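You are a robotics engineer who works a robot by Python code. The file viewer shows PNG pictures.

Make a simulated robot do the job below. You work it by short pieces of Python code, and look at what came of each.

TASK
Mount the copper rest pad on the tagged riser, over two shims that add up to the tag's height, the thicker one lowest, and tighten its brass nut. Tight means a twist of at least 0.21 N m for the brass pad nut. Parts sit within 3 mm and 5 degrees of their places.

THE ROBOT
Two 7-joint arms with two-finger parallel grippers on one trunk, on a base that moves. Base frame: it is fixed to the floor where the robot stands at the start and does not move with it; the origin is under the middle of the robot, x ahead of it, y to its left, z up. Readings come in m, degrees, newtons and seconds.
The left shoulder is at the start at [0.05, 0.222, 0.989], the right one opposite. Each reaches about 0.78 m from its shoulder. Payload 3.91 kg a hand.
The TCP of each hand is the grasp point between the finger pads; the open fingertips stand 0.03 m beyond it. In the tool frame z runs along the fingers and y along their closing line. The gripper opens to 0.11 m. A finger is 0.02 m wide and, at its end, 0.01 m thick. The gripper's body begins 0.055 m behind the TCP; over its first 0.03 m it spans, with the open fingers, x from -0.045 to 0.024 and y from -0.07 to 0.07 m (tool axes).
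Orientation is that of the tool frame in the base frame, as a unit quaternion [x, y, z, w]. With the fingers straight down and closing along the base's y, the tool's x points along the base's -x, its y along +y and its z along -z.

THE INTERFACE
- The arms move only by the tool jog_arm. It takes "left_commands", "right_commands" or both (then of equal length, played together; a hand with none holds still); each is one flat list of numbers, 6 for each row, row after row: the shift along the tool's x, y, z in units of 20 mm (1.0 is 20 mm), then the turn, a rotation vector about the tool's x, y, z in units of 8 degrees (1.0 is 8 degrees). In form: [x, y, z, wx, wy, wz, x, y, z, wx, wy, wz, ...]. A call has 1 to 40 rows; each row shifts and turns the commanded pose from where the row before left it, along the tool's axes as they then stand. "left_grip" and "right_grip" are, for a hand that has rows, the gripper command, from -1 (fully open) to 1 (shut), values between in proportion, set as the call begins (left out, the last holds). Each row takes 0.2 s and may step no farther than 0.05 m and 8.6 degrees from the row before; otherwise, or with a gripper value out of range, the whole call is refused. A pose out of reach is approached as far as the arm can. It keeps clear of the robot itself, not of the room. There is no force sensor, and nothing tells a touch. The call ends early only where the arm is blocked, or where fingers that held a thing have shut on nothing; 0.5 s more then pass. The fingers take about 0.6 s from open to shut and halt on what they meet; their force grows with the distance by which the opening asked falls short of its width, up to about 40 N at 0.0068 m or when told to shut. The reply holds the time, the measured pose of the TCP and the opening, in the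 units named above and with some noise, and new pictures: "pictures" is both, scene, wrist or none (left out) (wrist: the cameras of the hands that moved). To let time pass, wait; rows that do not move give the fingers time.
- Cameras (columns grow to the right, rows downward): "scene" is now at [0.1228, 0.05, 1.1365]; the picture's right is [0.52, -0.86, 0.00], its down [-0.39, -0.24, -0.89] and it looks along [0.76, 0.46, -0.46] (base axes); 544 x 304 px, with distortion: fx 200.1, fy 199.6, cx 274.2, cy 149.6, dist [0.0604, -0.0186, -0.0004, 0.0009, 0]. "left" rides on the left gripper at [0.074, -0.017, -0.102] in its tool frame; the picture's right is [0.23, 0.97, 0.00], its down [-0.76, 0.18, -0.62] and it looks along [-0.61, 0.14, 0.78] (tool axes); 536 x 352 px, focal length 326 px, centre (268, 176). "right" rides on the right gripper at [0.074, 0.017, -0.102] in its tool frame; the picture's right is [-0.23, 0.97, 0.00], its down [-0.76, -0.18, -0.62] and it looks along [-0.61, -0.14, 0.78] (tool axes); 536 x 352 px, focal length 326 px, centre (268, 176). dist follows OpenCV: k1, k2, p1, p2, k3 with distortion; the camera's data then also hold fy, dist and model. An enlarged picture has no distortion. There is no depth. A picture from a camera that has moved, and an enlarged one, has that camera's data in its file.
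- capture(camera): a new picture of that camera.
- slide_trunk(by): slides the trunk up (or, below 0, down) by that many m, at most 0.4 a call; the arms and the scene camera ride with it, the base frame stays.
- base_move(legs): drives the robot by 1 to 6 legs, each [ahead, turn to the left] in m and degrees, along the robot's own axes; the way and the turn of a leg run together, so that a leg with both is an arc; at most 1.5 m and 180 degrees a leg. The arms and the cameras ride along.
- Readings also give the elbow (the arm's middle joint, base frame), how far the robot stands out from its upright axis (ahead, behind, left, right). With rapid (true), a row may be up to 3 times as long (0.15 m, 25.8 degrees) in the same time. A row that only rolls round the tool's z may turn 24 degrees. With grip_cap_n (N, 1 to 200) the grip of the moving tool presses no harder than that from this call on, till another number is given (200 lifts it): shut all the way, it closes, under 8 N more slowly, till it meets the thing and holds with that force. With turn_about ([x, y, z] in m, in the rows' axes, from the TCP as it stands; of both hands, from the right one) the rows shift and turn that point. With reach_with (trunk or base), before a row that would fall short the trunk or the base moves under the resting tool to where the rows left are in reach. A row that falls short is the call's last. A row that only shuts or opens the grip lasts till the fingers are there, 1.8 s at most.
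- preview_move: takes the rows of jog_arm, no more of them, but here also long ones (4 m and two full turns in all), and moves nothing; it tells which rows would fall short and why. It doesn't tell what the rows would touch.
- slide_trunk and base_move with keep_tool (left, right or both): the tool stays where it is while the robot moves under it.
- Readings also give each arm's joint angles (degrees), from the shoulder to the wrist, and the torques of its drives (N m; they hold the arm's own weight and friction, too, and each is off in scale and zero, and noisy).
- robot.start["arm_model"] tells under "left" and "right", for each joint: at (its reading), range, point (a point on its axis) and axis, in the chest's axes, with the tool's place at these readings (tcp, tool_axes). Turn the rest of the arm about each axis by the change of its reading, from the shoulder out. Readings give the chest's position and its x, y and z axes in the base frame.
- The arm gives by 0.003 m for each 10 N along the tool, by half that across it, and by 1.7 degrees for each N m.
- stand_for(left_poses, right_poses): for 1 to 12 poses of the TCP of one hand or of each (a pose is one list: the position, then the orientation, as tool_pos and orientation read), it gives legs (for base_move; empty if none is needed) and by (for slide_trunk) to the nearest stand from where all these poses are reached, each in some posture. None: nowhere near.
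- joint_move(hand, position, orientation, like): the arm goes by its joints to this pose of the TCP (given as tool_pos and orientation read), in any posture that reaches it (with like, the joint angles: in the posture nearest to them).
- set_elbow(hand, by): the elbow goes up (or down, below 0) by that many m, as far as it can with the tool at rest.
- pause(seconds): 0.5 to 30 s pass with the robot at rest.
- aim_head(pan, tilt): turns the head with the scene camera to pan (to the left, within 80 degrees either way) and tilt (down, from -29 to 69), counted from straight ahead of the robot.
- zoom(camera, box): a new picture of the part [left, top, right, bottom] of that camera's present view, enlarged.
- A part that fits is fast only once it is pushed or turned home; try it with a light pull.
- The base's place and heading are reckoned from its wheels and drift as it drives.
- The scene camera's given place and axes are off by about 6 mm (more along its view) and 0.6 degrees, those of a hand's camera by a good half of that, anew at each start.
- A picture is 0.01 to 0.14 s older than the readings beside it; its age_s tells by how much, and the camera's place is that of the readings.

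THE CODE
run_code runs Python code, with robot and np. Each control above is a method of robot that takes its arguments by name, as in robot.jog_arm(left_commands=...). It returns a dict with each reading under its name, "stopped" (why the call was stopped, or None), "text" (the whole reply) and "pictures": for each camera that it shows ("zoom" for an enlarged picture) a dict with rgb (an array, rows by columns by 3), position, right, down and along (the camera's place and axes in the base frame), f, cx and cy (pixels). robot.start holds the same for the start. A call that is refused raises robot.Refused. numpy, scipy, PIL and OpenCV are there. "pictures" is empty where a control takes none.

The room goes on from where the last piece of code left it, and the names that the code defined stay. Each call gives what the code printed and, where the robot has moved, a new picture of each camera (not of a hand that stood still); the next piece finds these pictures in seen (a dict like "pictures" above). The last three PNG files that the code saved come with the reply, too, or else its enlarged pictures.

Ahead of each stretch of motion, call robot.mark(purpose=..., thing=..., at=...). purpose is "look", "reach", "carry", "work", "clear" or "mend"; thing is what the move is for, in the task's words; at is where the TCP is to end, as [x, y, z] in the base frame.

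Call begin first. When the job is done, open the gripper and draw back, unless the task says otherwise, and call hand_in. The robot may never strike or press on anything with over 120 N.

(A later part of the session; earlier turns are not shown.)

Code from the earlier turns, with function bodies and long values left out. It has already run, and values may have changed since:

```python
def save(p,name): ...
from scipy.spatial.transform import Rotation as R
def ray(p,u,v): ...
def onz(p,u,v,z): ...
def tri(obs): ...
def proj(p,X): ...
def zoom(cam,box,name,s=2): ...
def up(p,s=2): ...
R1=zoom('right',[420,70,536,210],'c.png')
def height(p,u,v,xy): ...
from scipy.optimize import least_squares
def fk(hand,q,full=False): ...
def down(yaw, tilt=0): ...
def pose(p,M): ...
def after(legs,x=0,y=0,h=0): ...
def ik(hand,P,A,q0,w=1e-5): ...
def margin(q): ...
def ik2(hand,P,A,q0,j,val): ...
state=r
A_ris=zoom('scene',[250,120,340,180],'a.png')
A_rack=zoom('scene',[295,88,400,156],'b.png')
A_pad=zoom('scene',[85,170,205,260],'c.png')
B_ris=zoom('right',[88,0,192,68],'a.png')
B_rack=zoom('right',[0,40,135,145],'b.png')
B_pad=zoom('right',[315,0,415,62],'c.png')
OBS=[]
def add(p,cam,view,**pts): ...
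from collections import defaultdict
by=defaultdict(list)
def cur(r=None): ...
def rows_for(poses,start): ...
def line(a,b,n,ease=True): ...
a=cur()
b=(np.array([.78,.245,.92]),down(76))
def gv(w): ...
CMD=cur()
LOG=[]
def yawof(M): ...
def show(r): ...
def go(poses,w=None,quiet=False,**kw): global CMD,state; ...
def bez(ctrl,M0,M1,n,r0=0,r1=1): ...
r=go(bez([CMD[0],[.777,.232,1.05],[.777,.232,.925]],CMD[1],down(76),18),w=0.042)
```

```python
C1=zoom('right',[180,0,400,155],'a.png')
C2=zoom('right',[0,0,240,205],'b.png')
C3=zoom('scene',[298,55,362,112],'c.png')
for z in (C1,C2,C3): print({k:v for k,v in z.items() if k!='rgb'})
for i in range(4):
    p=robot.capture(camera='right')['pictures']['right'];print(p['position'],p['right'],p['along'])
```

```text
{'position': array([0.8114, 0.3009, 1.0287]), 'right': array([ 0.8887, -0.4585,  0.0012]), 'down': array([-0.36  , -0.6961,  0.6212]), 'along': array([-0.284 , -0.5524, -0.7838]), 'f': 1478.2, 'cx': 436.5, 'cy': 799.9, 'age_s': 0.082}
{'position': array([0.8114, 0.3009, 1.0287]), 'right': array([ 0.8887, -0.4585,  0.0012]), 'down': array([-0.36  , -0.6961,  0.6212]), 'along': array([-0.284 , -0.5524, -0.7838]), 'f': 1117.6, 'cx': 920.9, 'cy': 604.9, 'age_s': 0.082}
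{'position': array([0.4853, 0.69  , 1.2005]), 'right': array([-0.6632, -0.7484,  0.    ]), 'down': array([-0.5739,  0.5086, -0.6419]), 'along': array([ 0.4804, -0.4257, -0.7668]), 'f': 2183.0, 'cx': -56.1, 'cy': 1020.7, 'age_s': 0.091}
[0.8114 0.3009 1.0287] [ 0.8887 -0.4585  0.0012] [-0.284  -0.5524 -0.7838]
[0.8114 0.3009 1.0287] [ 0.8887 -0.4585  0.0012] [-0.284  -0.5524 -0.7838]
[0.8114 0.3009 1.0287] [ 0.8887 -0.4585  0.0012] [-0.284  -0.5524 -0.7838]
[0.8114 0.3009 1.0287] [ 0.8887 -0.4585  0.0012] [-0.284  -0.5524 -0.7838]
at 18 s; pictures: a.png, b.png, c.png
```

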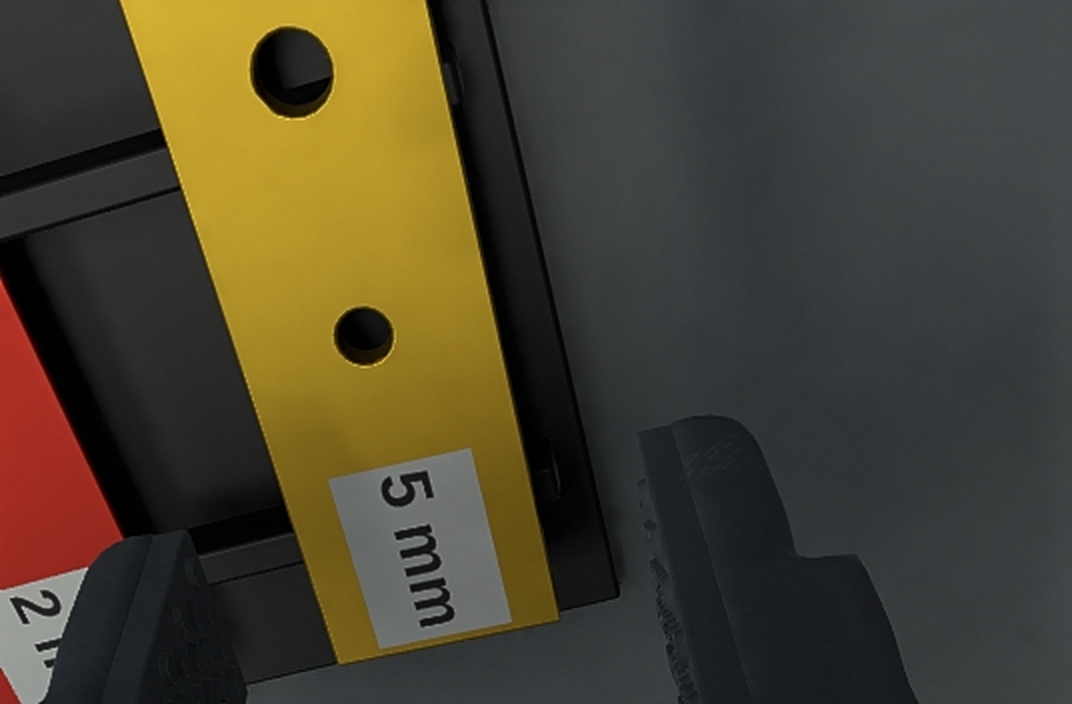

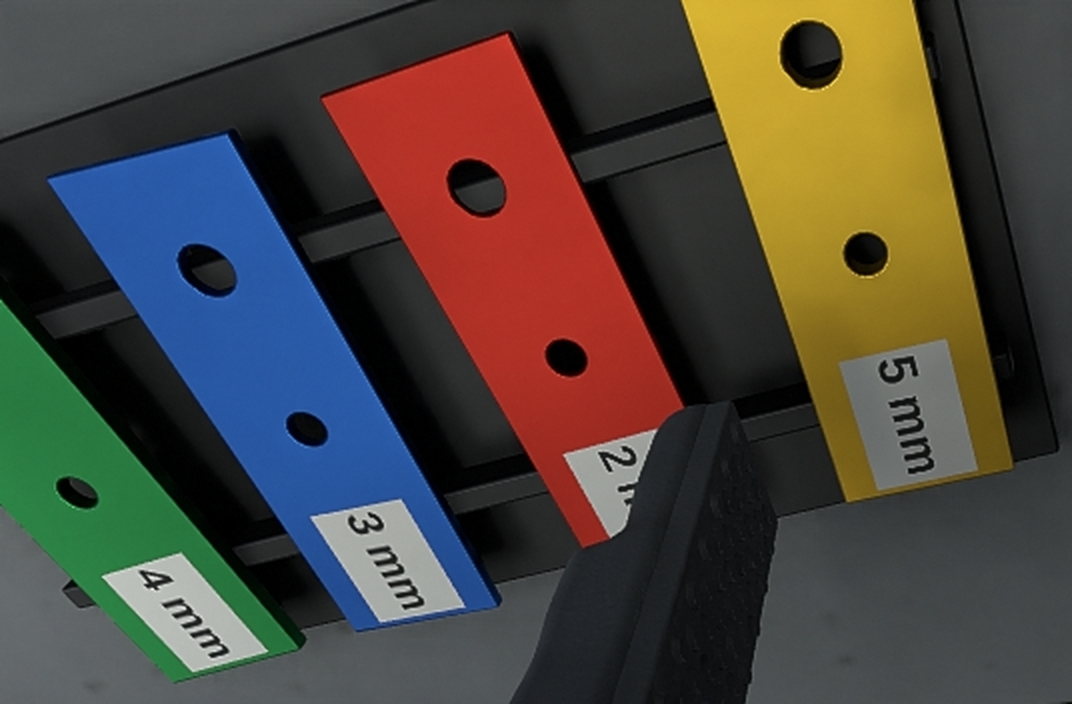

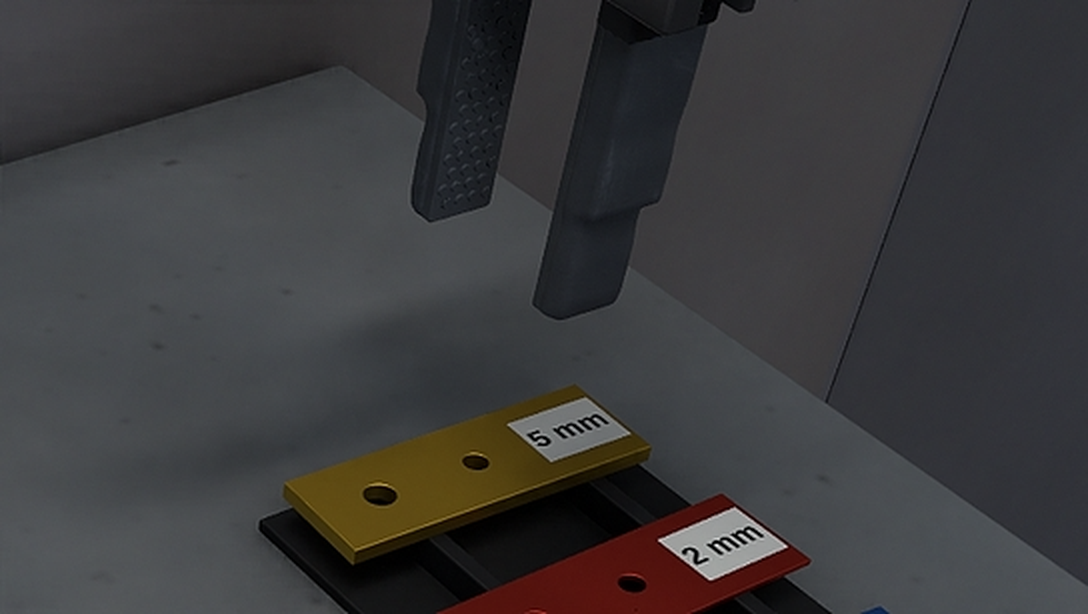

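```python
def camT(p):
    M=np.array([p['right'],p['down'],p['along']]).T
    return np.array(p['position']),R.from_matrix(M).as_matrix()
# nominal mount
ms=[]
for rd,p in ((robot.start,robot.start['pictures']['right']),({'right_tool_pos':[0.7138,0.653,1.2665],'right_orientation':[0.102,0.995,0,-0.001]},B_ris),(state,C1)):
    tp,tM=cur(rd);cp,cM=camT(p);ms.append((tM.T@(cp-tp),tM.T@cM));print(ms[-1][0],ms[-1][1][:,2])
MP=np.mean([m[0] for m in ms],0);MR=R.from_matrix([m[1] for m in ms]).mean().as_matrix();print(MP,MR.T)
VIEW={}
def view(name,p,w):
    cp,cM=camT(p);tM=cM@MR.T;VIEW[name]=(cp-tM@MP,tM,w)
view('B',B_ris,.1098);view('C',C1,.0423);view('O',R1,.1098)
SP,SR=camT(C3)
add(C1,'right','C',y_big=(292.5,73),y_sm=(364.5,336),y_fr=(338,664),y_br=(559,620),Fpp=(639,432),Fpm=(189,530))
add(C2,'right','C',b_big=(206.5,270.5),b_sm=(307,429),rd_big=(476.5,188),rd_sm=(566.5,357.5),g_sm=(77,492.5),b_fl=(48,181),b_bl=(228,134),b_fr=(355,631),b_br=(497,605),rd_fl=(320,98),rd_bl=(508,33),Fmm=(777,520))
add(C3,'scene','C',Fpp=(429,222),Fmp=(489,205),Fpm=(532,306),y_big=(379.5,494),y_sm=(476,461.5),y_bl=(284,485),y_fl=(354,553),y_fr=(651,447),y_br=(576,384))
add(R1,'right','O',Fpp=(363,39),Fmp=(364,258))
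add(robot.start['pictures']['right'],'right','O',Fpm=(142,132),Fmm=(160,166))
LEVEL=[(['y_big','y_sm','y_bl','y_fl','y_fr','y_br'],'rail',.005),(['b_big','b_sm','b_bl','b_fl','b_fr','b_br'],'rail',.003),(['rd_big','rd_sm','rd_bl','rd_fl','rd_fr','rd_br'],'rail',.002),(['g_big','g_sm'],'rail',.004),
 (['r_fl','r_fr','r_br','r_bl'],'ris',0),(['s_fr','s_fl','s_bl','s_br'],'scr',0),(['p_fr','p_fl','p_bl','p_br'],'plate',0),(['pad_big','pad_sm','pad_l','pad_r'],'pad',0),(['k_bl','k_fl','k_fr'],'rack',0)]
PTS={};TPRIOR={}
def ba(verbose=True):
    global CAL,PTS
    names=sorted({o['n'] for o in OBS if o['n'][0]!='F'})
    vs=list(VIEW);lv=sorted({l[1] for l in LEVEL})
    X0=[]
    for n in names:
        if n in PTS: X0.append(PTS[n])
        elif n[0]=='T': X0.append(TPRIOR[n][0])
        else:
            o=[o for o in OBS if o['n']==n][0];X0.append(onz(o['p'],o['u'],o['v'],.85))
    X0=np.array(X0);ni={n:i for i,n in enumerate(names)}
    a=15;b=a+6*len(vs);c=b+len(lv)
    x0=np.r_[np.zeros(b),np.full(len(lv),.83),X0.ravel()]
    def unpack(x):
        mp=MP+x[:3];mr=MR@R.from_rotvec(x[3:6]).as_matrix();sp=SP+x[6:9];sr=SR@R.from_rotvec(x[9:12]).as_matrix()
        dv=x[a:b].reshape(-1,6);dR=R.from_rotvec(dv[:,3:]).as_matrix()
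        T={v:(VIEW[v][0]+dv[i,:3],VIEW[v][1]@dR[i]) for i,v in enumerate(vs)}
        return mp,mr,sp,sr,T,x[c:].reshape(-1,3)
    def f(x):
        mp,mr,sp,sr,T,X=unpack(x);res=[]
        CT={v:(T[v][0]+T[v][1]@mp,T[v][1]@mr) for v in vs}
        for o in OBS:
            n=o['n'];v=o['view'];p=o['p']
            if n[0]=='F':
                sx=1 if n[1]=='p' else -1;sy=1 if n[2]=='p' else -1
                P=T[v][0]+T[v][1]@np.array([sx*(.01+x[12]),sy*(VIEW[v][2]/2+x[13]),.03+x[14]])
            elif n[0]=='T': P=T[v][0]+T[v][1]@X[ni[n]]
            else: P=X[ni[n]]
            cp,cM=(sp,sr) if o['cam']=='scene' else CT[v]
            d=(P-cp)@cM
            s=3 if n[0]=='F' else (0.8 if ('big' in n or 'sm' in n or n in('stud','pin','nut') or n[:2]=='s_') else 2)
            res+=[(p['cx']+p['f']*d[0]/d[2]-o['u'])/s,(p['cy']+p['f']*d[1]/d[2]-o['v'])/s]
        res+=list(x[:3]/.003)+list(x[3:6]/.006)+list(x[6:9]/.006)+list(x[9:12]/.01)+list(x[12:15]/[.001,.0007,.002])
        res+=list((x[a:b].reshape(-1,6)/[.0003,.0003,.0003,.0012,.0012,.0012]).ravel())
        for ns,l,dz in LEVEL:
            res+=[(X[ni[n]][2]-x[b+lv.index(l)]-dz)/.0002 for n in ns if n in ni]
        for n,(m,s) in TPRIOR.items():
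            if n in ni: res+=list((X[ni[n]]-m)/s)
        res+=list((X-X0).ravel()/.3)
        return np.array(res)
    s=least_squares(f,x0,x_scale=1e-3,loss='soft_l1',f_scale=2,max_nfev=40)
    mp,mr,sp,sr,T,X=unpack(s.x);CAL=dict(mp=mp,mr=mr,sp=sp,sr=sr,T=T,fin=s.x[12:15],lv=dict(zip(lv,s.x[b:c])))
    PTS={n:X[i] for n,i in ni.items()}
    sd=np.sqrt(np.diag(np.linalg.inv(s.jac.T@s.jac)))
    print('hand',s.x[:3]*1e3,np.degrees(s.x[3:6]),'sd',sd[:3]*1e3,'\nscene',s.x[6:9]*1e3,np.degrees(s.x[9:12]),'\nfinger',s.x[12:15]*1e3,sd[12:15]*1e3)
    print({k:(round(float(v),4),round(float(e)*1e3,1)) for (k,v),e in zip(CAL['lv'].items(),sd[b:c])})
    rr=s.fun[:2*len(OBS)].reshape(-1,2);print('rms',np.sqrt((rr**2).mean()),[(o['n'],o['cam'],o['view'],e.round(1).tolist()) for o,e in zip(OBS,rr) if np.abs(e).max()>2.5])
    for i,v in enumerate(vs[-4:],len(vs)-len(vs[-4:])): print(v,s.x[a+6*i:a+6*i+3]*1e3,np.degrees(s.x[a+6*i+3:a+6*i+6]))
ba()
def azi(a,b): d=PTS[a]-PTS[b];return np.degrees(np.arctan2(d[1],d[0])),np.linalg.norm(d[:2])
for n in ['stud','pin','y_big','y_sm','b_big','b_sm','pad_big','pad_sm','y_fl','y_bl','rd_bl']: print(n,PTS[n])
for a,b in [('stud','pin'),('y_big','y_sm'),('y_fl','y_fr'),('y_bl','y_br'),('y_br','y_fr'),('b_big','b_sm'),('b_fl','b_fr'),('b_br','b_fr'),('pad_big','pad_sm'),('pad_l','pad_r'),('r_fl','r_fr'),('r_bl','r_fl')]: print(a,b,azi(a,b))
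```

```text
[ 0.0724  0.0166 -0.1025] [-0.6082 -0.142   0.781 ]
[ 0.0747  0.018  -0.1021] [-0.6078 -0.141   0.7815]
[ 0.0722  0.0186 -0.1021] [-0.6063 -0.1415  0.7826]
[ 0.0731  0.0177 -0.1022] [[-0.2267  0.974   0.0001]
 [-0.7613 -0.1772 -0.6237]
 [-0.6074 -0.1415  0.7817]]
hand [ 1.8366 -1.0659  0.2368] [0.4003 0.0086 0.1471] sd [1.2667 0.5442 2.2505] 
scene [-0.0436 -0.2014  0.18  ] [ 0.101  -0.1562  0.1407] 
finger [0.7354 2.8102 3.4788] [0.2322 0.6639 2.3706]
{'pad': (0.8458, 5.9), 'plate': (0.8453, 5.6), 'rack': (0.8473, 8.7), 'rail': (0.8448, 5.1), 'ris': (0.8486, 29.6), 'scr': (0.8445, 5.2)}
rms 32.47734188244917 [('stud', 'scene', 'A', [70.1, 17.4]), ('pin', 'scene', 'A', [47.3, 24.9]), ('r_fl', 'scene', 'A', [16.5, 11.7]), ('r_fr', 'scene', 'A', [13.4, 11.1]), ('r_br', 'scene', 'A', [14.1, 9.9]), ('r_bl', 'scene', 'A', [16.6, 10.3]), ('s_bl', 'scene', 'A', [0.3, -4.4]), ('p_fr', 'scene', 'A', [-2.6, -4.1]), ('p_bl', 'scene', 'A', [-1.5, -4.0]), ('pad_big', 'scene', 'A', [-2.6, -2.0]), ('brass', 'scene', 'A', [1.3, 2.9]), ('stud', 'right', 'B', [0.7, 375.1]), ('pin', 'right', 'B', [0.6, 246.5]), ('r_fl', 'right', 'B', [0.8, 62.5]), ('r_fr', 'right', 'B', [0.5, 66.0]), ('r_br', 'right', 'B', [0.7, 63.6]), ('r_bl', 'right', 'B', [2.2, 62.0]), ('p_bl', 'right', 'B', [-0.3, -4.6]), ('k_bl', 'right', 'B', [-0.5, -12.7]), ('Fpp', 'right', 'C', [6.2, -0.2]), ('Fmm', 'right', 'C', [2.0, 3.6]), ('Fpp', 'scene', 'C', [1.5, 8.7]), ('Fmp', 'scene', 'C', [3.9, 7.6]), ('Fpm', 'scene', 'C', [5.3, 11.5])]
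B [-0.5352  3.1439 -5.0228] [-0.2334  0.1923  0.0518]
C [-13.3866  13.0639   2.865 ] [ 0.1352  0.0833 -0.0215]
O [ 0. -0.  0.] [ 0. -0.  0.]
stud [0.7233 0.4106 0.8567]
pin [0.7013 0.396  0.8555]
y_big [0.7658 0.2897 0.8497]
y_sm [0.7583 0.2595 0.8496]
b_big [0.6577 0.3077 0.8479]
b_sm [0.6497 0.2778 0.8478]
pad_big [0.8168 0.7515 0.8456]
pad_sm [0.7856 0.7486 0.8458]
y_fl [0.7541 0.3136 0.8498]
y_bl [0.7853 0.3057 0.8498]
rd_bl [0.7263 0.3128 0.8468]
stud pin (np.float64(33.6832910344249), np.float64(0.026467131733576427))
y_big y_sm (np.float64(76.01732877318487), np.float64(0.03105230027158653))
y_fl y_fr (np.float64(76.34929116448144), np.float64(0.0971005213262428))
y_bl y_br (np.float64(76.67672945431028), np.float64(0.09714620408138169))
y_br y_fr (np.float64(-14.218546573339552), np.float64(0.032721981430836225))
b_big b_sm (np.float64(74.96929460472631), np.float64(0.030976027606975418))
b_fl b_fr (np.float64(74.90564116487032), np.float64(0.0955639373124254))
b_br b_fr (np.float64(-14.50823288855646), np.float64(0.03255133991238262))
pad_big pad_sm (np.float64(5.293688283042167), np.float64(0.031240973652735964))
pad_l pad_r (np.float64(95.50840789939484), np.float64(0.03250321508386419))
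r_fl r_fr (np.float64(78.6891260843092), np.float64(0.07743875800554292))
r_bl r_fl (np.float64(-12.610136074181048), np.float64(0.038441468396235544))
at 18 s; pictures: none, as the robot has not moved
```

```python
MP=np.array([.074,.017,-.102])
view('B',B_ris,.1098);view('C',C1,.0423);view('O',R1,.1098)
by=defaultdict(list)
for o in OBS: by[o['n']].append(o)
PTS={}
for n,l in by.items():
    if n[0]=='F':continue
    if len({(o['cam'],o['view'] if o['cam']=='right' else '') for o in l})>1: PTS[n]=tri([(o['p'],o['u'],o['v']) for o in l])[0]
    else: PTS[n]=onz(l[0]['p'],l[0]['u'],l[0]['v'],.9 if 'tip' in n else .82)
ba();ba()
def rep():
    for n in ['stud','pin','y_big','y_sm','b_big','b_sm','pad_big','pad_sm','y_fl','y_bl','rd_bl']: print(n,PTS[n])
    for a,b in [('stud','pin'),('y_big','y_sm'),('y_fl','y_fr'),('y_bl','y_br'),('y_br','y_fr'),('b_big','b_sm'),('b_fl','b_fr'),('b_br','b_fr'),('pad_big','pad_sm'),('pad_l','pad_r'),('r_fl','r_fr'),('r_bl','r_fl')]: print(a,b,'%.2f %.4f'%azi(a,b))
rep()
```

```text
hand [-3.0686  0.0348  7.366 ] [ 0.3193 -0.0136 -0.099 ] sd [0.4885 0.2944 2.8167] 
scene [ 1.0557 -5.2329 -6.6114] [ 0.4147 -0.1649 -0.0224] 
finger [-0.0038  0.9136  4.1765] [0.1863 0.2114 2.7874]
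{'pad': (0.8282, 3.5), 'plate': (0.8229, 3.1), 'rack': (0.8189, 3.4), 'rail': (0.8291, 2.8), 'ris': (0.8786, 3.0), 'scr': (0.8278, 3.0)}
rms 0.49162682083549125 []
B [-0.0164  0.0198  0.014 ] [-0.0134  0.0057  0.0465]
C [ 0.0256 -0.0281 -0.1266] [-0.      0.0054 -0.033 ]
O [0. 0. 0.] [0. 0. 0.]
hand [-2.9721  0.0418  2.1852] [ 0.3062 -0.0178 -0.1088] sd [0.4847 0.2934 1.7419] 
scene [ 2.4816 -5.5227  0.193 ] [ 0.2581 -0.1212  0.0608] 
finger [ 0.0036  0.936  -0.8955] [0.1851 0.2088 1.6975]
{'pad': (0.8368, 2.8), 'plate': (0.8298, 2.1), 'rack': (0.8246, 2.6), 'rail': (0.8346, 1.8), 'ris': (0.8855, 2.1), 'scr': (0.8346, 2.0)}
rms 0.48100762804422104 []
B [-0.0269  0.0077 -0.0032] [-0.0172  0.0046  0.0395]
C [0.0208 0.0048 0.0024] [ 0.0061  0.0084 -0.0273]
O [-0.  0. -0.] [ 0.  0. -0.]
stud [0.689  0.4656 0.9261]
pin [0.6825 0.4341 0.9062]
y_big [0.7778 0.2707 0.8397]
y_sm [0.7702 0.2396 0.8397]
b_big [0.6663 0.2889 0.8377]
b_sm [0.6581 0.258  0.8376]
pad_big [0.8271 0.7468 0.8368]
pad_sm [0.7953 0.7437 0.8368]
y_fl [0.7661 0.2949 0.8396]
y_bl [0.7985 0.2866 0.8396]
rd_bl [0.7371 0.2943 0.8366]
stud pin 78.37 0.0322
y_big y_sm 76.19 0.0320
y_fl y_fr 76.30 0.1001
y_bl y_br 76.45 0.0999
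y_br y_fr -14.04 0.0337
b_big b_sm 75.10 0.0320
b_fl b_fr 75.04 0.0988
b_br b_fr -14.40 0.0336
pad_big pad_sm 5.50 0.0320
pad_l pad_r 95.85 0.0333
r_fl r_fr 78.09 0.0707
r_bl r_fl -12.43 0.0346
at 18 s; pictures: none, as the robot has not moved
```

```python
print(VIEW['C'][0],CMD[0],yawof(VIEW['C'][1]))
CMD=(VIEW['C'][0].copy(),VIEW['C'][1].copy())
def toolcam():
    p=robot.capture(camera='right')['pictures']['right'];cp,cM=camT(p);tM=cM@MR.T;return cp-tM@MP,tM
def show(r):
    p,M=cur(r);pc,Mc=toolcam()
    pf=np.array(r['chest position'])+np.array(r['chest axes']).T@fk('right',r['right_joint angles'])[0]
    print('t',r['t'],'stop',r['stopped'],'pc',pc,'yaw %.2f'%yawof(Mc),'z',Mc[:,2],'w',r['right_width'],'\n  err cam',((pc-CMD[0])*1000).round(1),'read',((p-CMD[0])*1000).round(1),'fk',((pf-CMD[0])*1000).round(1),'q',r['right_joint angles'],'tau',r['right_joint torques'],'chest',r['chest position'])
r=go(line(CMD,(np.array([.7692,.2357,.877]),down(76.3)),5))
D1=zoom('right',[160,0,400,155],'a.png')
D2=zoom('right',[0,40,340,260],'b.png')
D3=zoom('scene',[295,75,359,120],'c.png')
view('D',D1,r['right_width'])
```

```text
[0.7771 0.2336 0.9265] [0.777 0.232 0.925] 75.81401409628042
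t 19.5 stop None pc [0.7691 0.2339 0.8763] yaw 76.44 z [-0.0001  0.002  -1.    ] w 0.0423 
  err cam [-0.1 -1.8 -0.7] read [ 0.2 -1.1 -0.5] fk [-0.9 -0.7  0.1] q [108.4, 61.8, -121.6, 79.2, -78.4, 76.7, -74.4] tau [8.07, -1.99, 5.78, -0.49, 0.06, -0.01, 0.06] chest [0.3851, 0.7516, 1.0897]
at 19 s; pictures: scene, right, a.png, b.png, c.png
```

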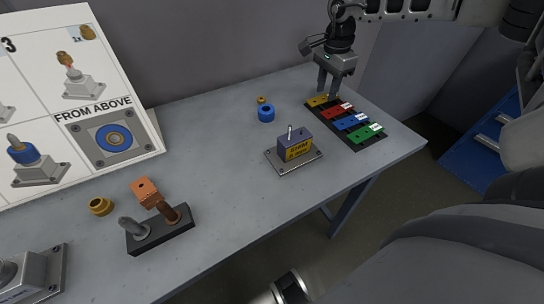

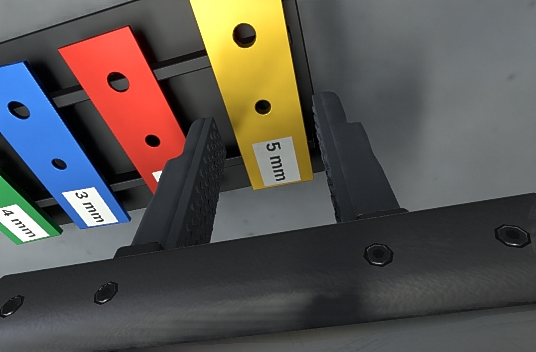

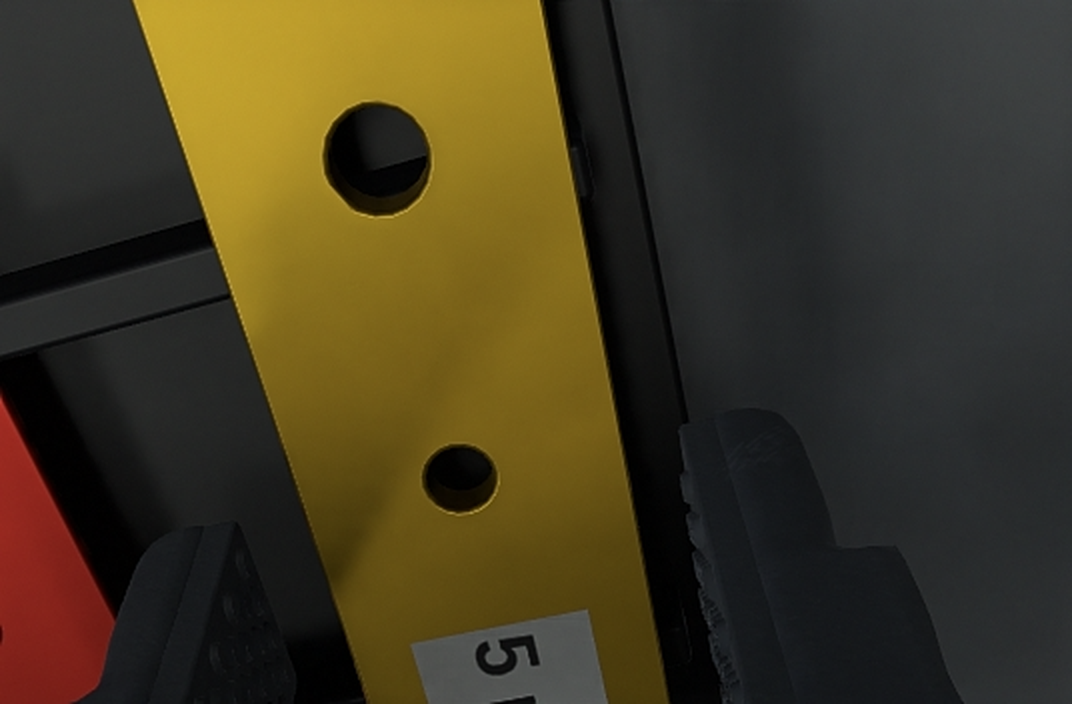

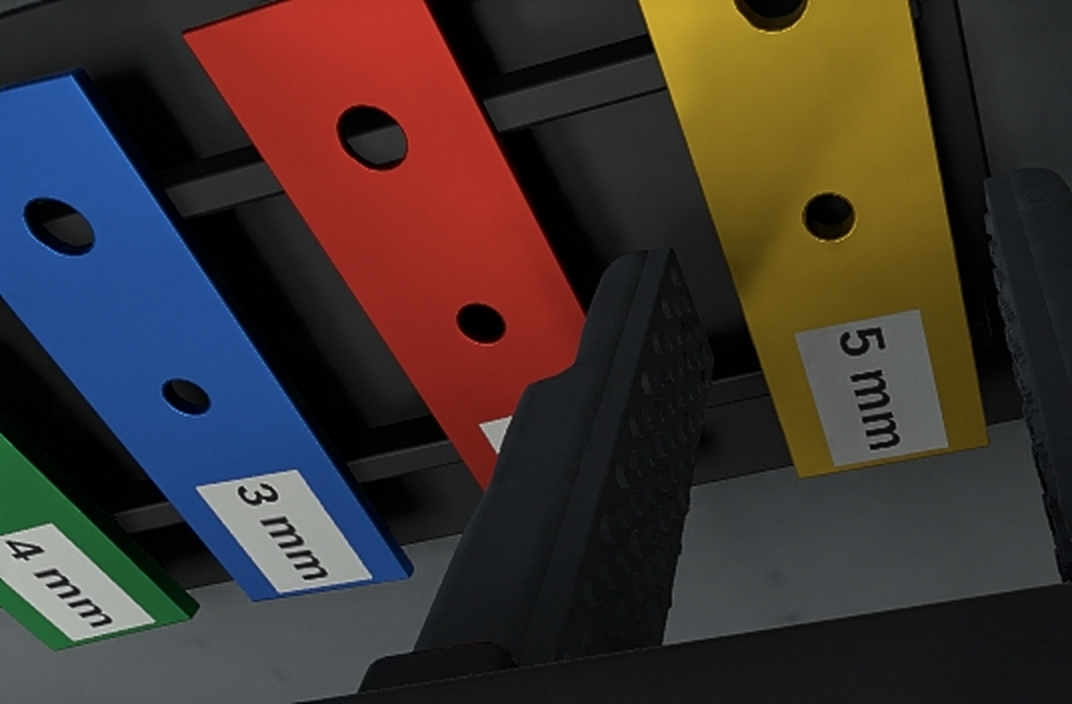

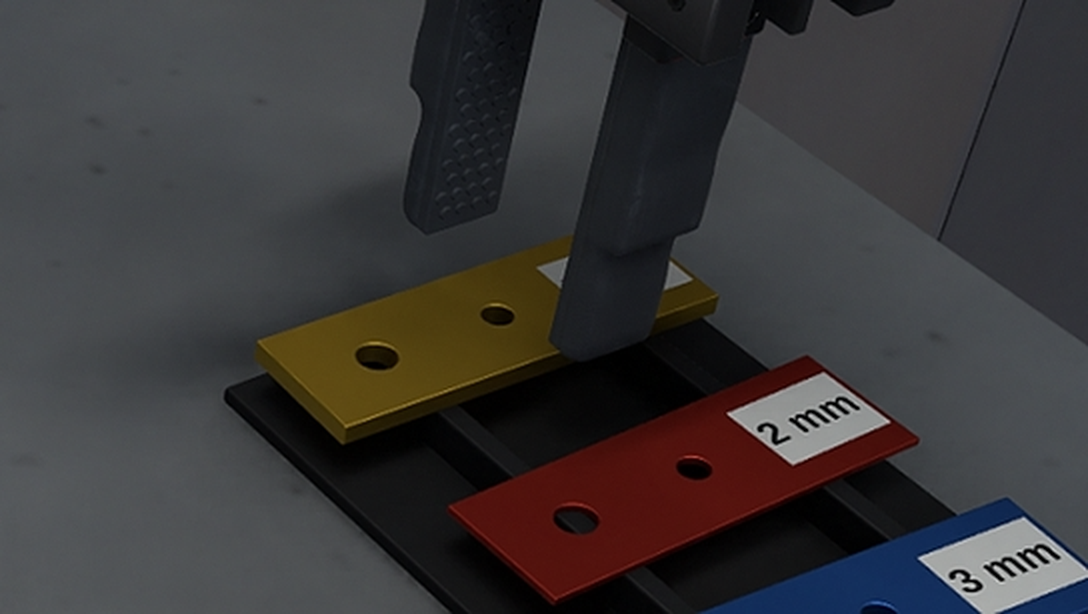

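```python
add(D1,'right','D',y_big=(377.5,159.5),y_sm=(460,479),Fpp=(680,427),Fpm=(237,521))
add(D2,'right','D',b_big=(59.5,227),b_sm=(186,397),rd_big=(372.5,138),rd_sm=(481,323.5),b_bl=(73,72),b_fr=(251,601),b_br=(409,576),rd_fl=(181,37),y_fr=(799,478),y_br=(988,445),Fmm=(714,360))
add(D3,'scene','D',Fpp=(426,234),Fmp=(497,212),Fpm=(549,344),y_big=(377,356),y_sm=(497.5,314.5),rd_big=(576.5,518),rd_sm=(694,467.5))
ba();ba();rep()
def intool(v,X): p,M=CAL['T'][v];return (M.T@(X-p))*1000
for n in ['y_big','y_sm','y_fr','y_br','rd_bl','rd_br']: print(n,intool('D',PTS[n]).round(2))
def cc(p,v=None):
    q=dict(p)
    if v is None: cp,cM=CAL['sp'],CAL['sr']
    else:
        tp,tM=CAL['T'][v] if v in CAL['T'] else VIEW[v][:2];cp,cM=tp+tM@CAL['mp'],tM@CAL['mr']
    q.update(position=cp,right=cM[:,0],down=cM[:,1],along=cM[:,2]);return q
d=cc(D1,'D');z=PTS['y_big'][2]
print('big dia',np.linalg.norm(onz(d,323,162,z)-onz(d,432,157,z)),'small',np.linalg.norm(onz(d,422,481,z)-onz(d,498,477,z)))
d=cc(B_ris,'B');z=PTS['stud'][2]
print('stud dia',np.linalg.norm(onz(d,409,449,z)-onz(d,456,492,z)),'pin',np.linalg.norm(onz(d,252,461,z-.023)-onz(d,288,494,z-.023)))
d=cc(D2,'D');print('rail',intool('D',onz(d,740,380,CAL['lv']['rail'])),intool('D',onz(d,740,400,CAL['lv']['rail'])))
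```

```text
hand [-3.1929  0.1127  2.0898] [ 0.3704 -0.027  -0.1339] sd [0.3822 0.2482 1.7167] 
scene [ 2.2973 -5.64    0.3312] [ 0.2104 -0.1171  0.0165] 
finger [-0.0934  0.9582 -0.8751] [0.1548 0.1542 1.6883]
{'pad': (0.8363, 2.7), 'plate': (0.8295, 2.1), 'rack': (0.8242, 2.6), 'rail': (0.8343, 1.7), 'ris': (0.8852, 2.0), 'scr': (0.8343, 1.9)}
rms 0.4805888684796277 []
B [-0.0274  0.01    0.0153] [-0.0119  0.007   0.0302]
C [-0.1712 -0.0569 -0.2425] [ 0.005  -0.014  -0.0756]
O [-0. -0. -0.] [0. 0. 0.]
D [0.1961 0.0597 0.2227] [-0.0091  0.0225  0.0514]
hand [-3.196   0.1116  2.3261] [ 0.3714 -0.0267 -0.1333] sd [0.3823 0.2482 1.7086] 
scene [ 2.2153 -5.6282  0.0077] [ 0.2193 -0.1204  0.0128] 
finger [-0.0935  0.958  -0.6397] [0.1549 0.1542 1.678 ]
{'pad': (0.8359, 2.7), 'plate': (0.8291, 2.1), 'rack': (0.8239, 2.6), 'rail': (0.8341, 1.7), 'ris': (0.8849, 2.0), 'scr': (0.834, 1.9)}
rms 0.4805444245710974 []
B [-0.0266  0.0104  0.0164] [-0.0116  0.0065  0.0304]
C [-0.1719 -0.0574 -0.2469] [ 0.005  -0.0141 -0.0756]
O [0. 0. 0.] [0. 0. 0.]
D [0.1965 0.0597 0.2172] [-0.0095  0.0226  0.0512]
stud [0.6888 0.4655 0.9255]
pin [0.6823 0.434  0.9056]
y_big [0.7776 0.2706 0.8392]
y_sm [0.77   0.2395 0.8391]
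b_big [0.6661 0.2886 0.8372]
b_sm [0.6578 0.2577 0.8371]
pad_big [0.8268 0.747  0.8359]
pad_sm [0.795  0.7439 0.8359]
y_fl [0.7659 0.2948 0.8391]
y_bl [0.7983 0.2865 0.8391]
rd_bl [0.7369 0.2941 0.8361]
stud pin 78.34 0.0322
y_big y_sm 76.21 0.0320
y_fl y_fr 76.38 0.1002
y_bl y_br 76.48 0.0999
y_br y_fr -13.83 0.0336
b_big b_sm 75.09 0.0320
b_fl b_fr 75.06 0.0988
b_br b_fr -14.48 0.0337
pad_big pad_sm 5.52 0.0320
pad_l pad_r 95.87 0.0333
r_fl r_fr 78.12 0.0707
r_bl r_fl -12.38 0.0346
y_big [37.49 -0.54 37.42]
y_sm [ 5.49 -0.64 37.38]
y_fr [-41.91 -17.68  37.36]
y_br [-42.04  15.96  37.29]
rd_bl [ 50.8  -45.69  40.54]
rd_br [-47.95 -40.63  40.31]
big dia 0.009798063159266762 small 0.007833824149340196
stud dia 0.007006566285456559 pin 0.00557941541378861
rail [-22.6639 -23.0885  42.3578] [-26.6844 -24.2907  42.349 ]
at 19 s; pictures: none, as the robot has not moved
```

```python
def rel(dx=0,dy=0,dz=0,dyaw=0):
    return (CMD[0]+CMD[1]@np.array([dx,dy,dz])/1000,R.from_euler('z',dyaw,degrees=True).as_matrix()@CMD[1])
r=go(line(CMD,rel(1.2,-0.65,13.9),3))
r=go([CMD],w=0,grip_cap_n=20)
E1=zoom('right',[160,0,400,155],'a.png')
E2=zoom('right',[0,40,340,260],'b.png')
E3=zoom('scene',[295,75,359,120],'c.png')
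view('E',E1,r['right_width'])
```

```text
t 20.6 stop None pc [0.7691 0.2363 0.8618] yaw 76.42 z [ 0.0016  0.0018 -1.    ] w 0.0423 
  err cam [ 0.2 -0.7 -1.3] read [1.3 0.3 0.1] fk [-0.9 -0.6 -0.5] q [106.5, 61.6, -121.7, 79.2, -78.8, 74.8, -74.1] tau [7.61, -2.29, 5.67, -1.51, 0.14, -0.01, -0.01] chest [0.3851, 0.7517, 1.0897]
t 21.3 stop None pc [0.7692 0.2364 0.8618] yaw 76.44 z [ 0.0017  0.0023 -1.    ] w 0.0336 
  err cam [ 0.3 -0.6 -1.3] read [1.4 0.4 0.1] fk [-0.5 -0.1  0. ] q [106.5, 61.6, -121.6, 79.2, -78.7, 74.8, -74.1] tau [7.37, -2.11, 5.4, -1.21, 0.04, 0.01, 0.02] chest [0.3851, 0.7517, 1.0897]
at 21 s; pictures: scene, right, a.png, b.png, c.png
```

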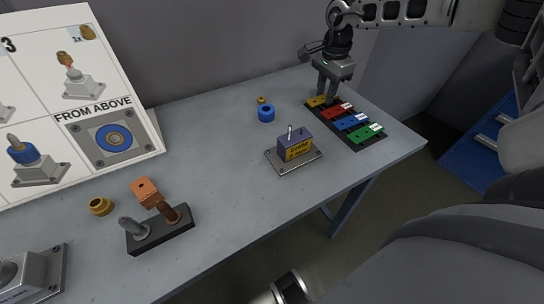

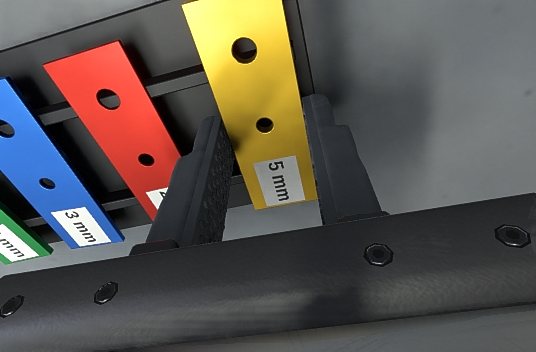

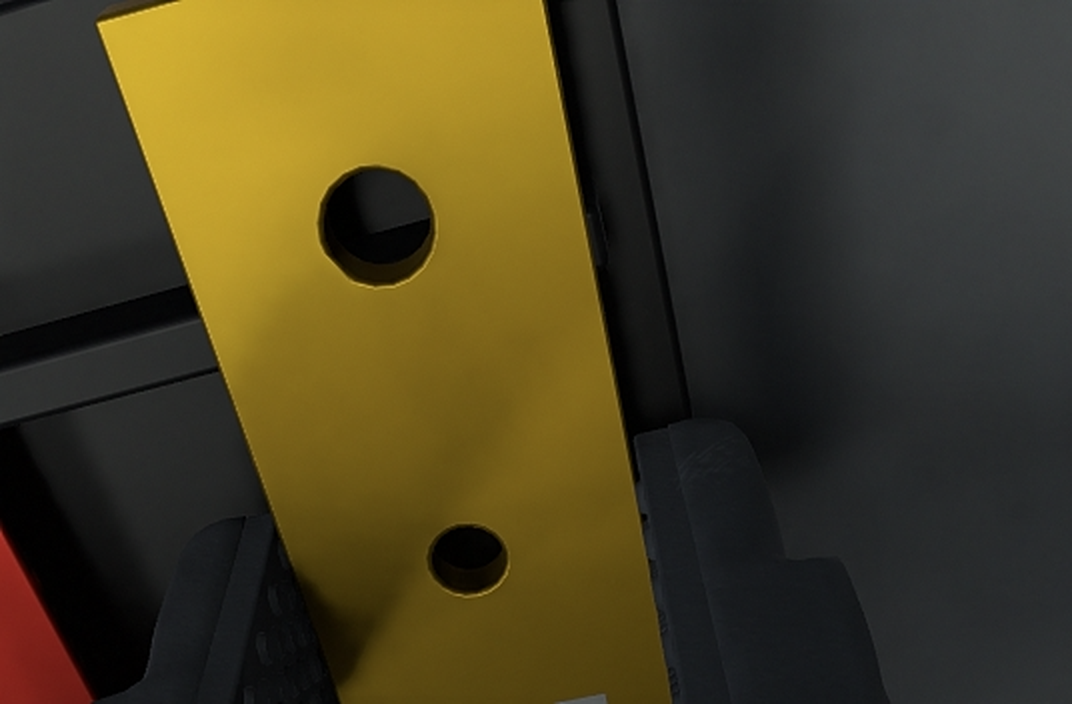

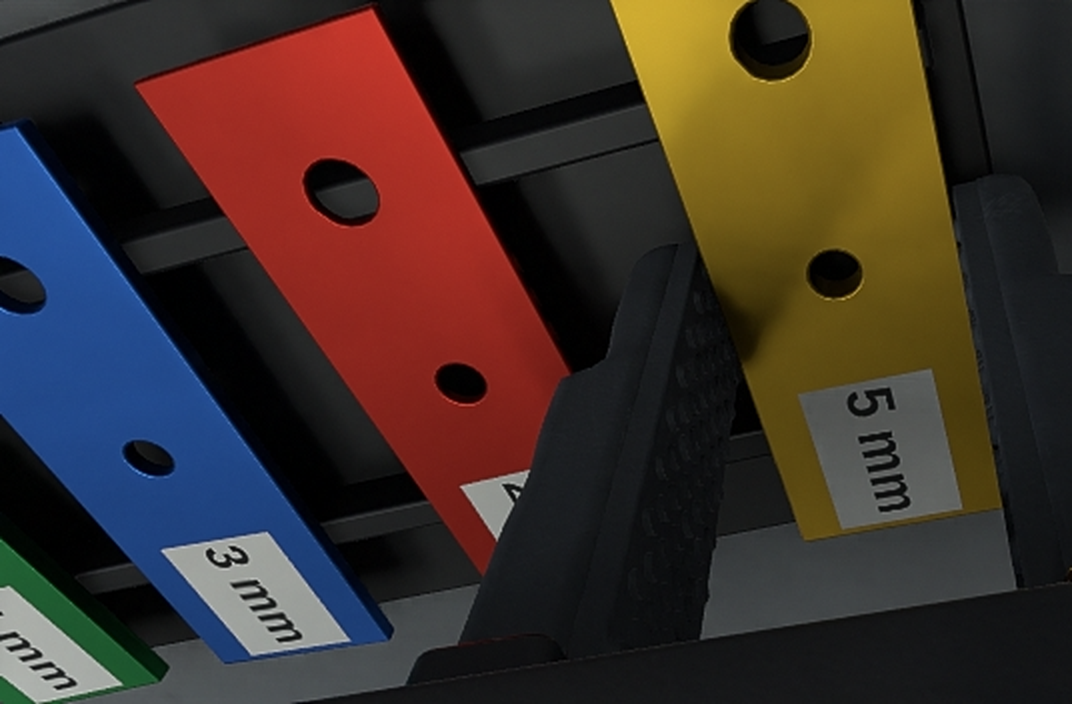

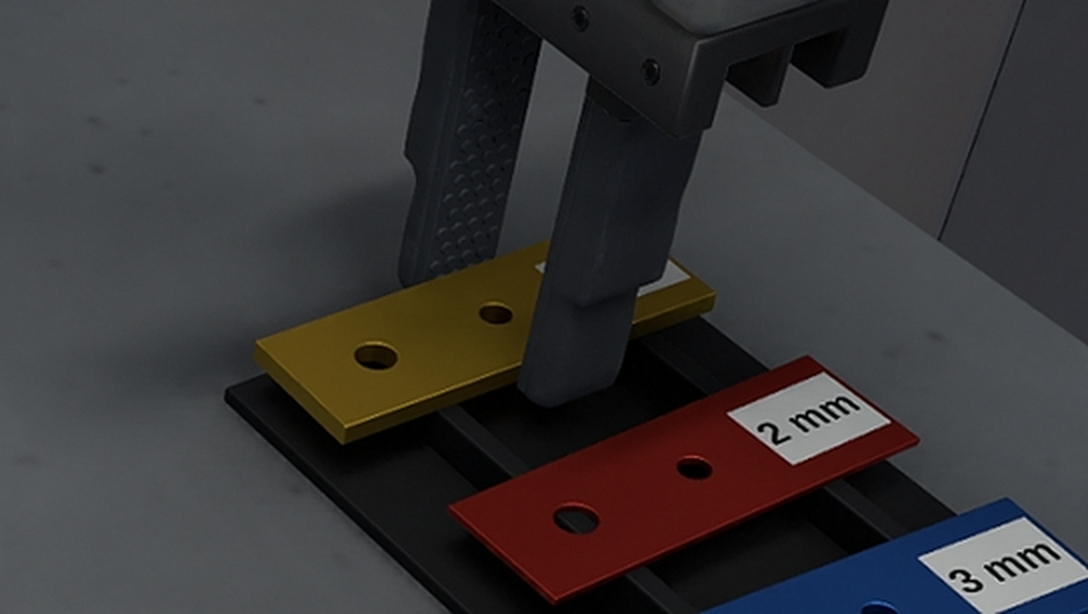

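```python
add(E1,'right','E',Ty_big=(377.5,226.5),Ty_sm=(468.5,560.5),Fpp=(634,438))
add(E2,'right','E',b_sm=(148.5,458),rd_big=(341.5,192),rd_sm=(461,383.5),b_fr=(224,663),b_br=(388,638),rd_fl=(135,84))
add(E3,'scene','E',Fpm=(518,387),Ty_big=(376,355.5),Ty_sm=(495.5,313))
TPRIOR['Ty_big']=(np.array([.036,0,.0228]),np.array([.01,.0003,.0003]));TPRIOR['Ty_sm']=(np.array([.004,0,.0228]),np.array([.01,.0002,.0003]))
ba();print(PTS['Ty_big'],PTS['Ty_sm'],PTS['stud'],PTS['pin'])
YR=78.25
def over(big,sm,ztop):
    a=np.degrees(np.arctan2(-(big-sm)[1],(big-sm)[0]))
    M=down(YR-a);return np.r_[PTS['stud'][:2],ztop]-M@big,M
tgt=over(PTS['Ty_big'],PTS['Ty_sm'],PTS['stud'][2]+.005+.005);print(tgt[0],yawof(tgt[1]))
robot.mark(purpose='carry',thing='5 mm shim',at=[float(tgt[0][0]),float(tgt[0][1]),0.915])
p0=CMD[0]
path=bez([p0,p0+[0,0,.13],p0+[-.01,.02,.135],tgt[0]+[0,0,.04],tgt[0]],CMD[1],tgt[1],14)
print(np.array([p for p,_ in path]))
r=go(path)
F1=zoom('right',[200,15,300,85],'a.png')
F2=zoom('right',[140,0,380,160],'b.png')
F3=zoom('scene',[262,105,332,155],'c.png')
view('F',F1,r['right_width'])
```

```text
hand [-3.2685  0.1339  2.6915] [ 0.3363 -0.0355 -0.0937] sd [0.3534 0.2175 0.5244] 
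scene [ 1.3509 -5.2961 -1.4065] [ 0.3371 -0.1554  0.0257] 
finger [-0.1436  0.869  -0.5829] [0.1549 0.1357 0.4844]
{'pad': (0.8342, 2.2), 'plate': (0.8285, 1.3), 'rack': (0.8242, 2.0), 'rail': (0.8335, 0.4), 'ris': (0.8827, 1.2), 'scr': (0.8328, 1.0)}
rms 0.49806813655561866 []
C [-0.2024  0.1237 -0.4402] [ 0.0032  0.0023 -0.0634]
O [-0. -0. -0.] [ 0. -0. -0.]
D [0.1698 0.2382 0.031 ] [-0.0192  0.0297  0.0597]
E [ 0.0231 -0.4556  0.1129] [ 0.025  -0.0121 -0.0266]
[ 0.0359 -0.      0.023 ] [0.004  0.0001 0.0228] [0.689  0.4651 0.924 ] [0.6824 0.4336 0.9042]
[0.6816 0.4299 0.957 ] 78.08819897871868
[[0.7688 0.2371 0.8743]
 [0.7686 0.2375 0.89  ]
 [0.768  0.2389 0.9098]
 [0.7661 0.243  0.9329]
 [0.7613 0.2533 0.9567]
 [0.7523 0.273  0.9748]
 [0.7408 0.2984 0.9843]
 [0.7287 0.325  0.9878]
 [0.717  0.351  0.9878]
 [0.7062 0.375  0.9853]
 [0.6967 0.3961 0.981 ]
 [0.689  0.4134 0.9749]
 [0.6836 0.4256 0.9668]
 [0.6816 0.4299 0.957 ]]
t 24.5 stop None pc [0.6813 0.4293 0.9564] yaw 78.35 z [ 0.002  -0.0025 -1.    ] w 0.0334 
  err cam [-0.3 -0.6 -0.6] read [-0.4  1.1  0.3] fk [-1.2 -0.1 -0.1] q [124.1, 64.2, -117.0, 124.0, -76.1, 85.6, -34.1] tau [5.74, -2.65, 5.37, -1.17, 0.04, -0.01, 0.06] chest [0.3852, 0.7516, 1.0897]
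at 24 s; pictures: scene, right, a.png, b.png, c.png
```

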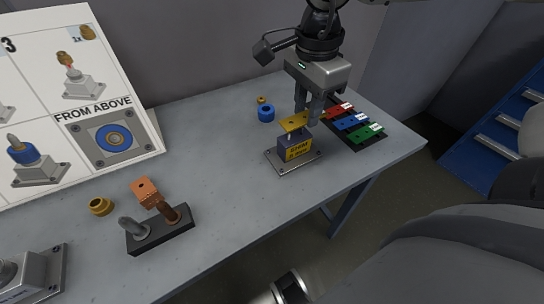

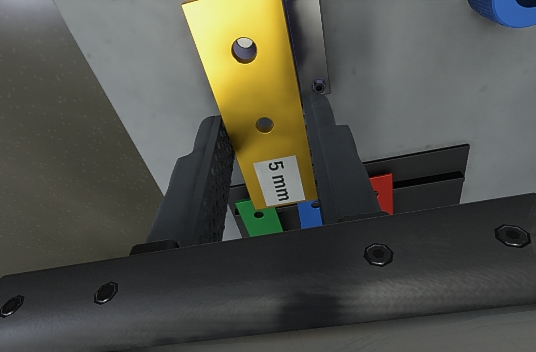

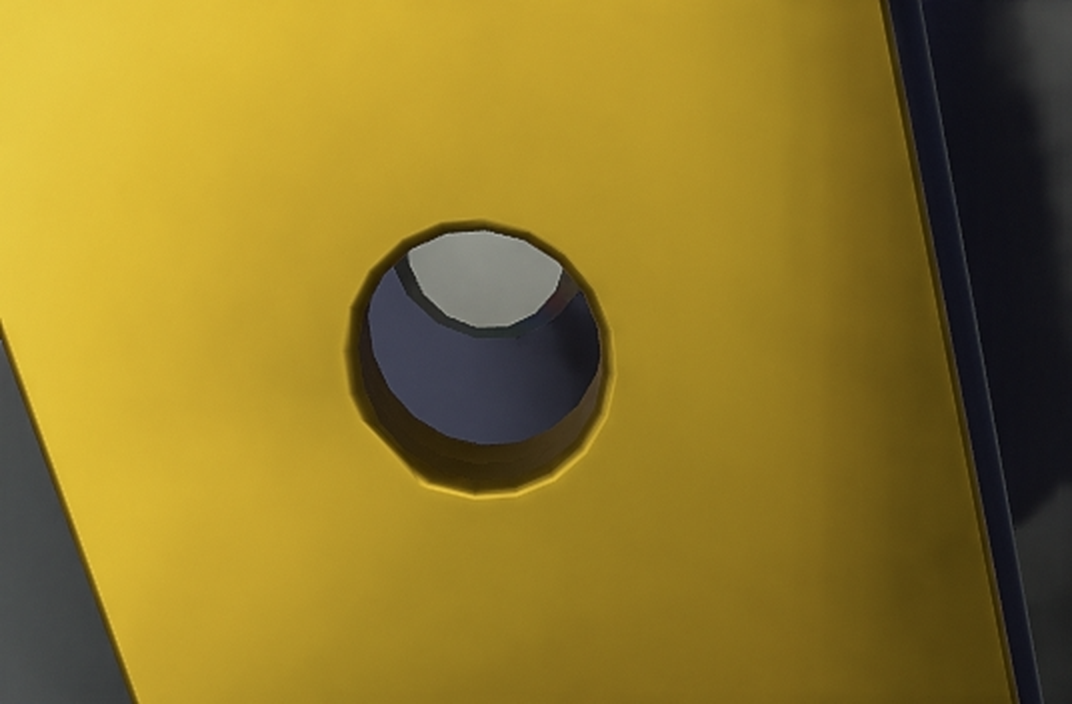

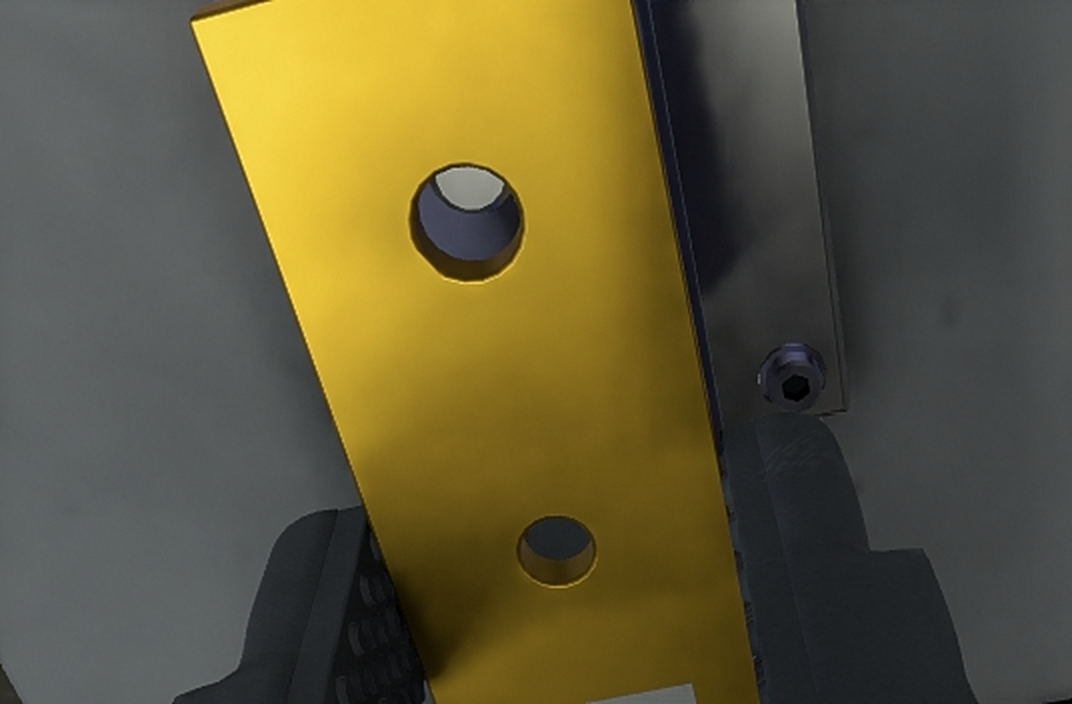

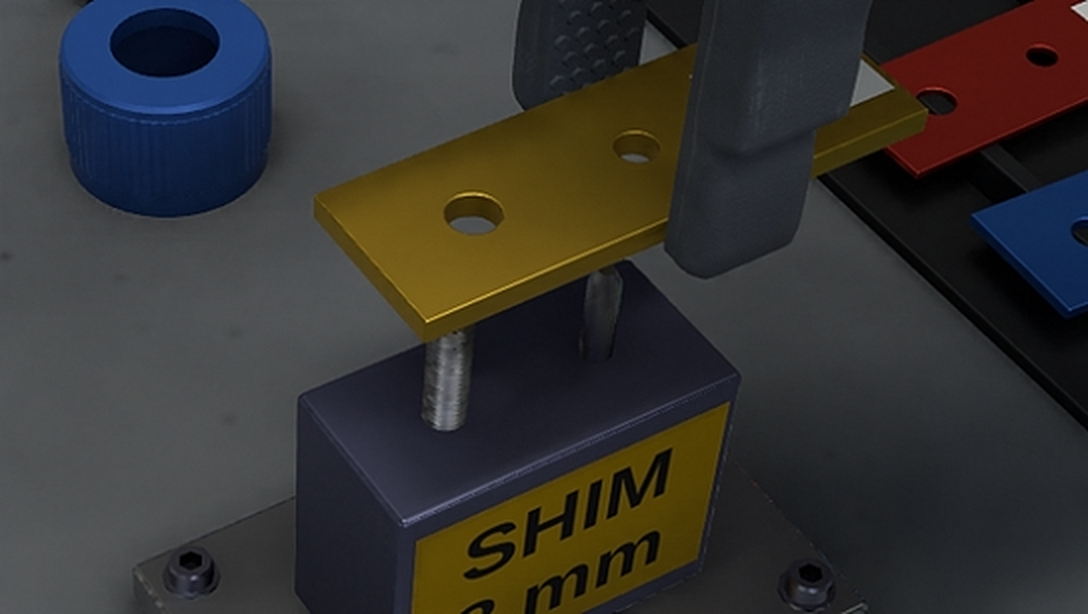

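```python
add(F1,'right','F',stud=(485,250))
add(F2,'right','F',Ty_big=(467,222.5),Ty_sm=(557,551.5),s_br=(796,387),p_br=(848,410),Fpp=(720,431))
add(F3,'scene','F',Ty_big=(474,213),Ty_sm=(637,146.5),Fpm=(665,251),s_bl=(190,562),s_fr=(811,574))
ba()
for n in ['stud','pin','r_fl','r_fr']: print(n,PTS[n],intool('F',PTS[n]).round(2))
print(PTS['Ty_big']*1e3,PTS['Ty_sm']*1e3,azi('stud','pin'),azi('r_fl','r_fr'),azi('s_bl','s_br'),azi('s_fl','s_fr'))
d=cc(F1,'F');z=(CAL['T']['F'][0]+CAL['T']['F'][1]@PTS['Ty_big'])[2]
print('bore',np.linalg.norm(onz(d,369,335,z-.0045)-onz(d,600,330,z-.0045)))
d=cc(F3);print('stud dia',np.linalg.norm(height(d,421,410,PTS['stud'])-height(d,468,414,PTS['stud'])))
```

```text
hand [-3.0986  0.1152  1.7556] [ 0.3451 -0.0137 -0.036 ] sd [0.2855 0.1907 0.4385] 
scene [ 3.8916 -4.6743  1.0652] [0.1156 0.0191 0.0853] 
finger [-0.142   0.9439 -1.1752] [0.1532 0.1173 0.4108]
{'pad': (0.8367, 1.2), 'plate': (0.8297, 1.0), 'rack': (0.8238, 2.0), 'rail': (0.8342, 0.4), 'ris': (0.8859, 0.7), 'scr': (0.8351, 0.5)}
rms 0.5426846474920851 [('s_bl', 'scene', 'A', [1.2, -3.2])]
O [-0.  0. -0.] [-0.  0. -0.]
D [ 0.1568  0.284  -0.    ] [-0.0129  0.0295  0.0577]
E [ 0.237  -0.3684  0.3824] [ 0.0051  0.002  -0.0158]
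F [-0.2501 -0.1343 -0.0048] [-0.0203 -0.013  -0.0037]
stud [0.6889 0.4659 0.9263] [37.66  0.2  30.06]
pin [0.6824 0.4347 0.9066] [ 5.8   0.06 49.83]
r_fl [0.6763 0.4885 0.8858] [ 57.33 -16.88  70.38]
r_fr [0.6616 0.4194 0.8859] [-13.3  -17.29  70.52]
[35.8712 -0.0985 22.8179] [ 3.7318 -0.0254 22.7932] (np.float64(78.1908970630394), np.float64(0.03190672995438932)) (np.float64(78.01794498229467), np.float64(0.07063350997445594)) (np.float64(78.24365317445228), np.float64(0.10250698682682924)) (np.float64(78.04837755217815), np.float64(0.10227537842540983))
bore 0.008759015393343204
stud dia 0.008228010976380018
at 24 s; pictures: none, as the robot has not moved
```

```python
r=go([rel(1.8,.3,0.5),rel(1.8,.3,2.5),rel(1.8,.3,6.5)])
G1=zoom('right',[200,15,300,85],'a.png')
G2=zoom('right',[140,0,380,160],'b.png')
G3=zoom('scene',[262,105,332,155],'c.png')
view('G',G1,r['right_width'])
```

```text
t 25.3 stop None pc [0.6817 0.4312 0.9498] yaw 78.33 z [ 0.0034 -0.0013 -1.    ] w 0.0334 
  err cam [-0.6 -0.4 -0.7] read [-1.8  1.4 -0.5] fk [-1.8 -0.  -0.1] q [123.2, 64.0, -117.3, 124.3, -76.9, 84.7, -33.7] tau [6.08, -2.6, 5.16, -1.51, -0.01, -0.01, -0.03] chest [0.3851, 0.7516, 1.0897]
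at 25 s; pictures: scene, right, a.png, b.png, c.png
```

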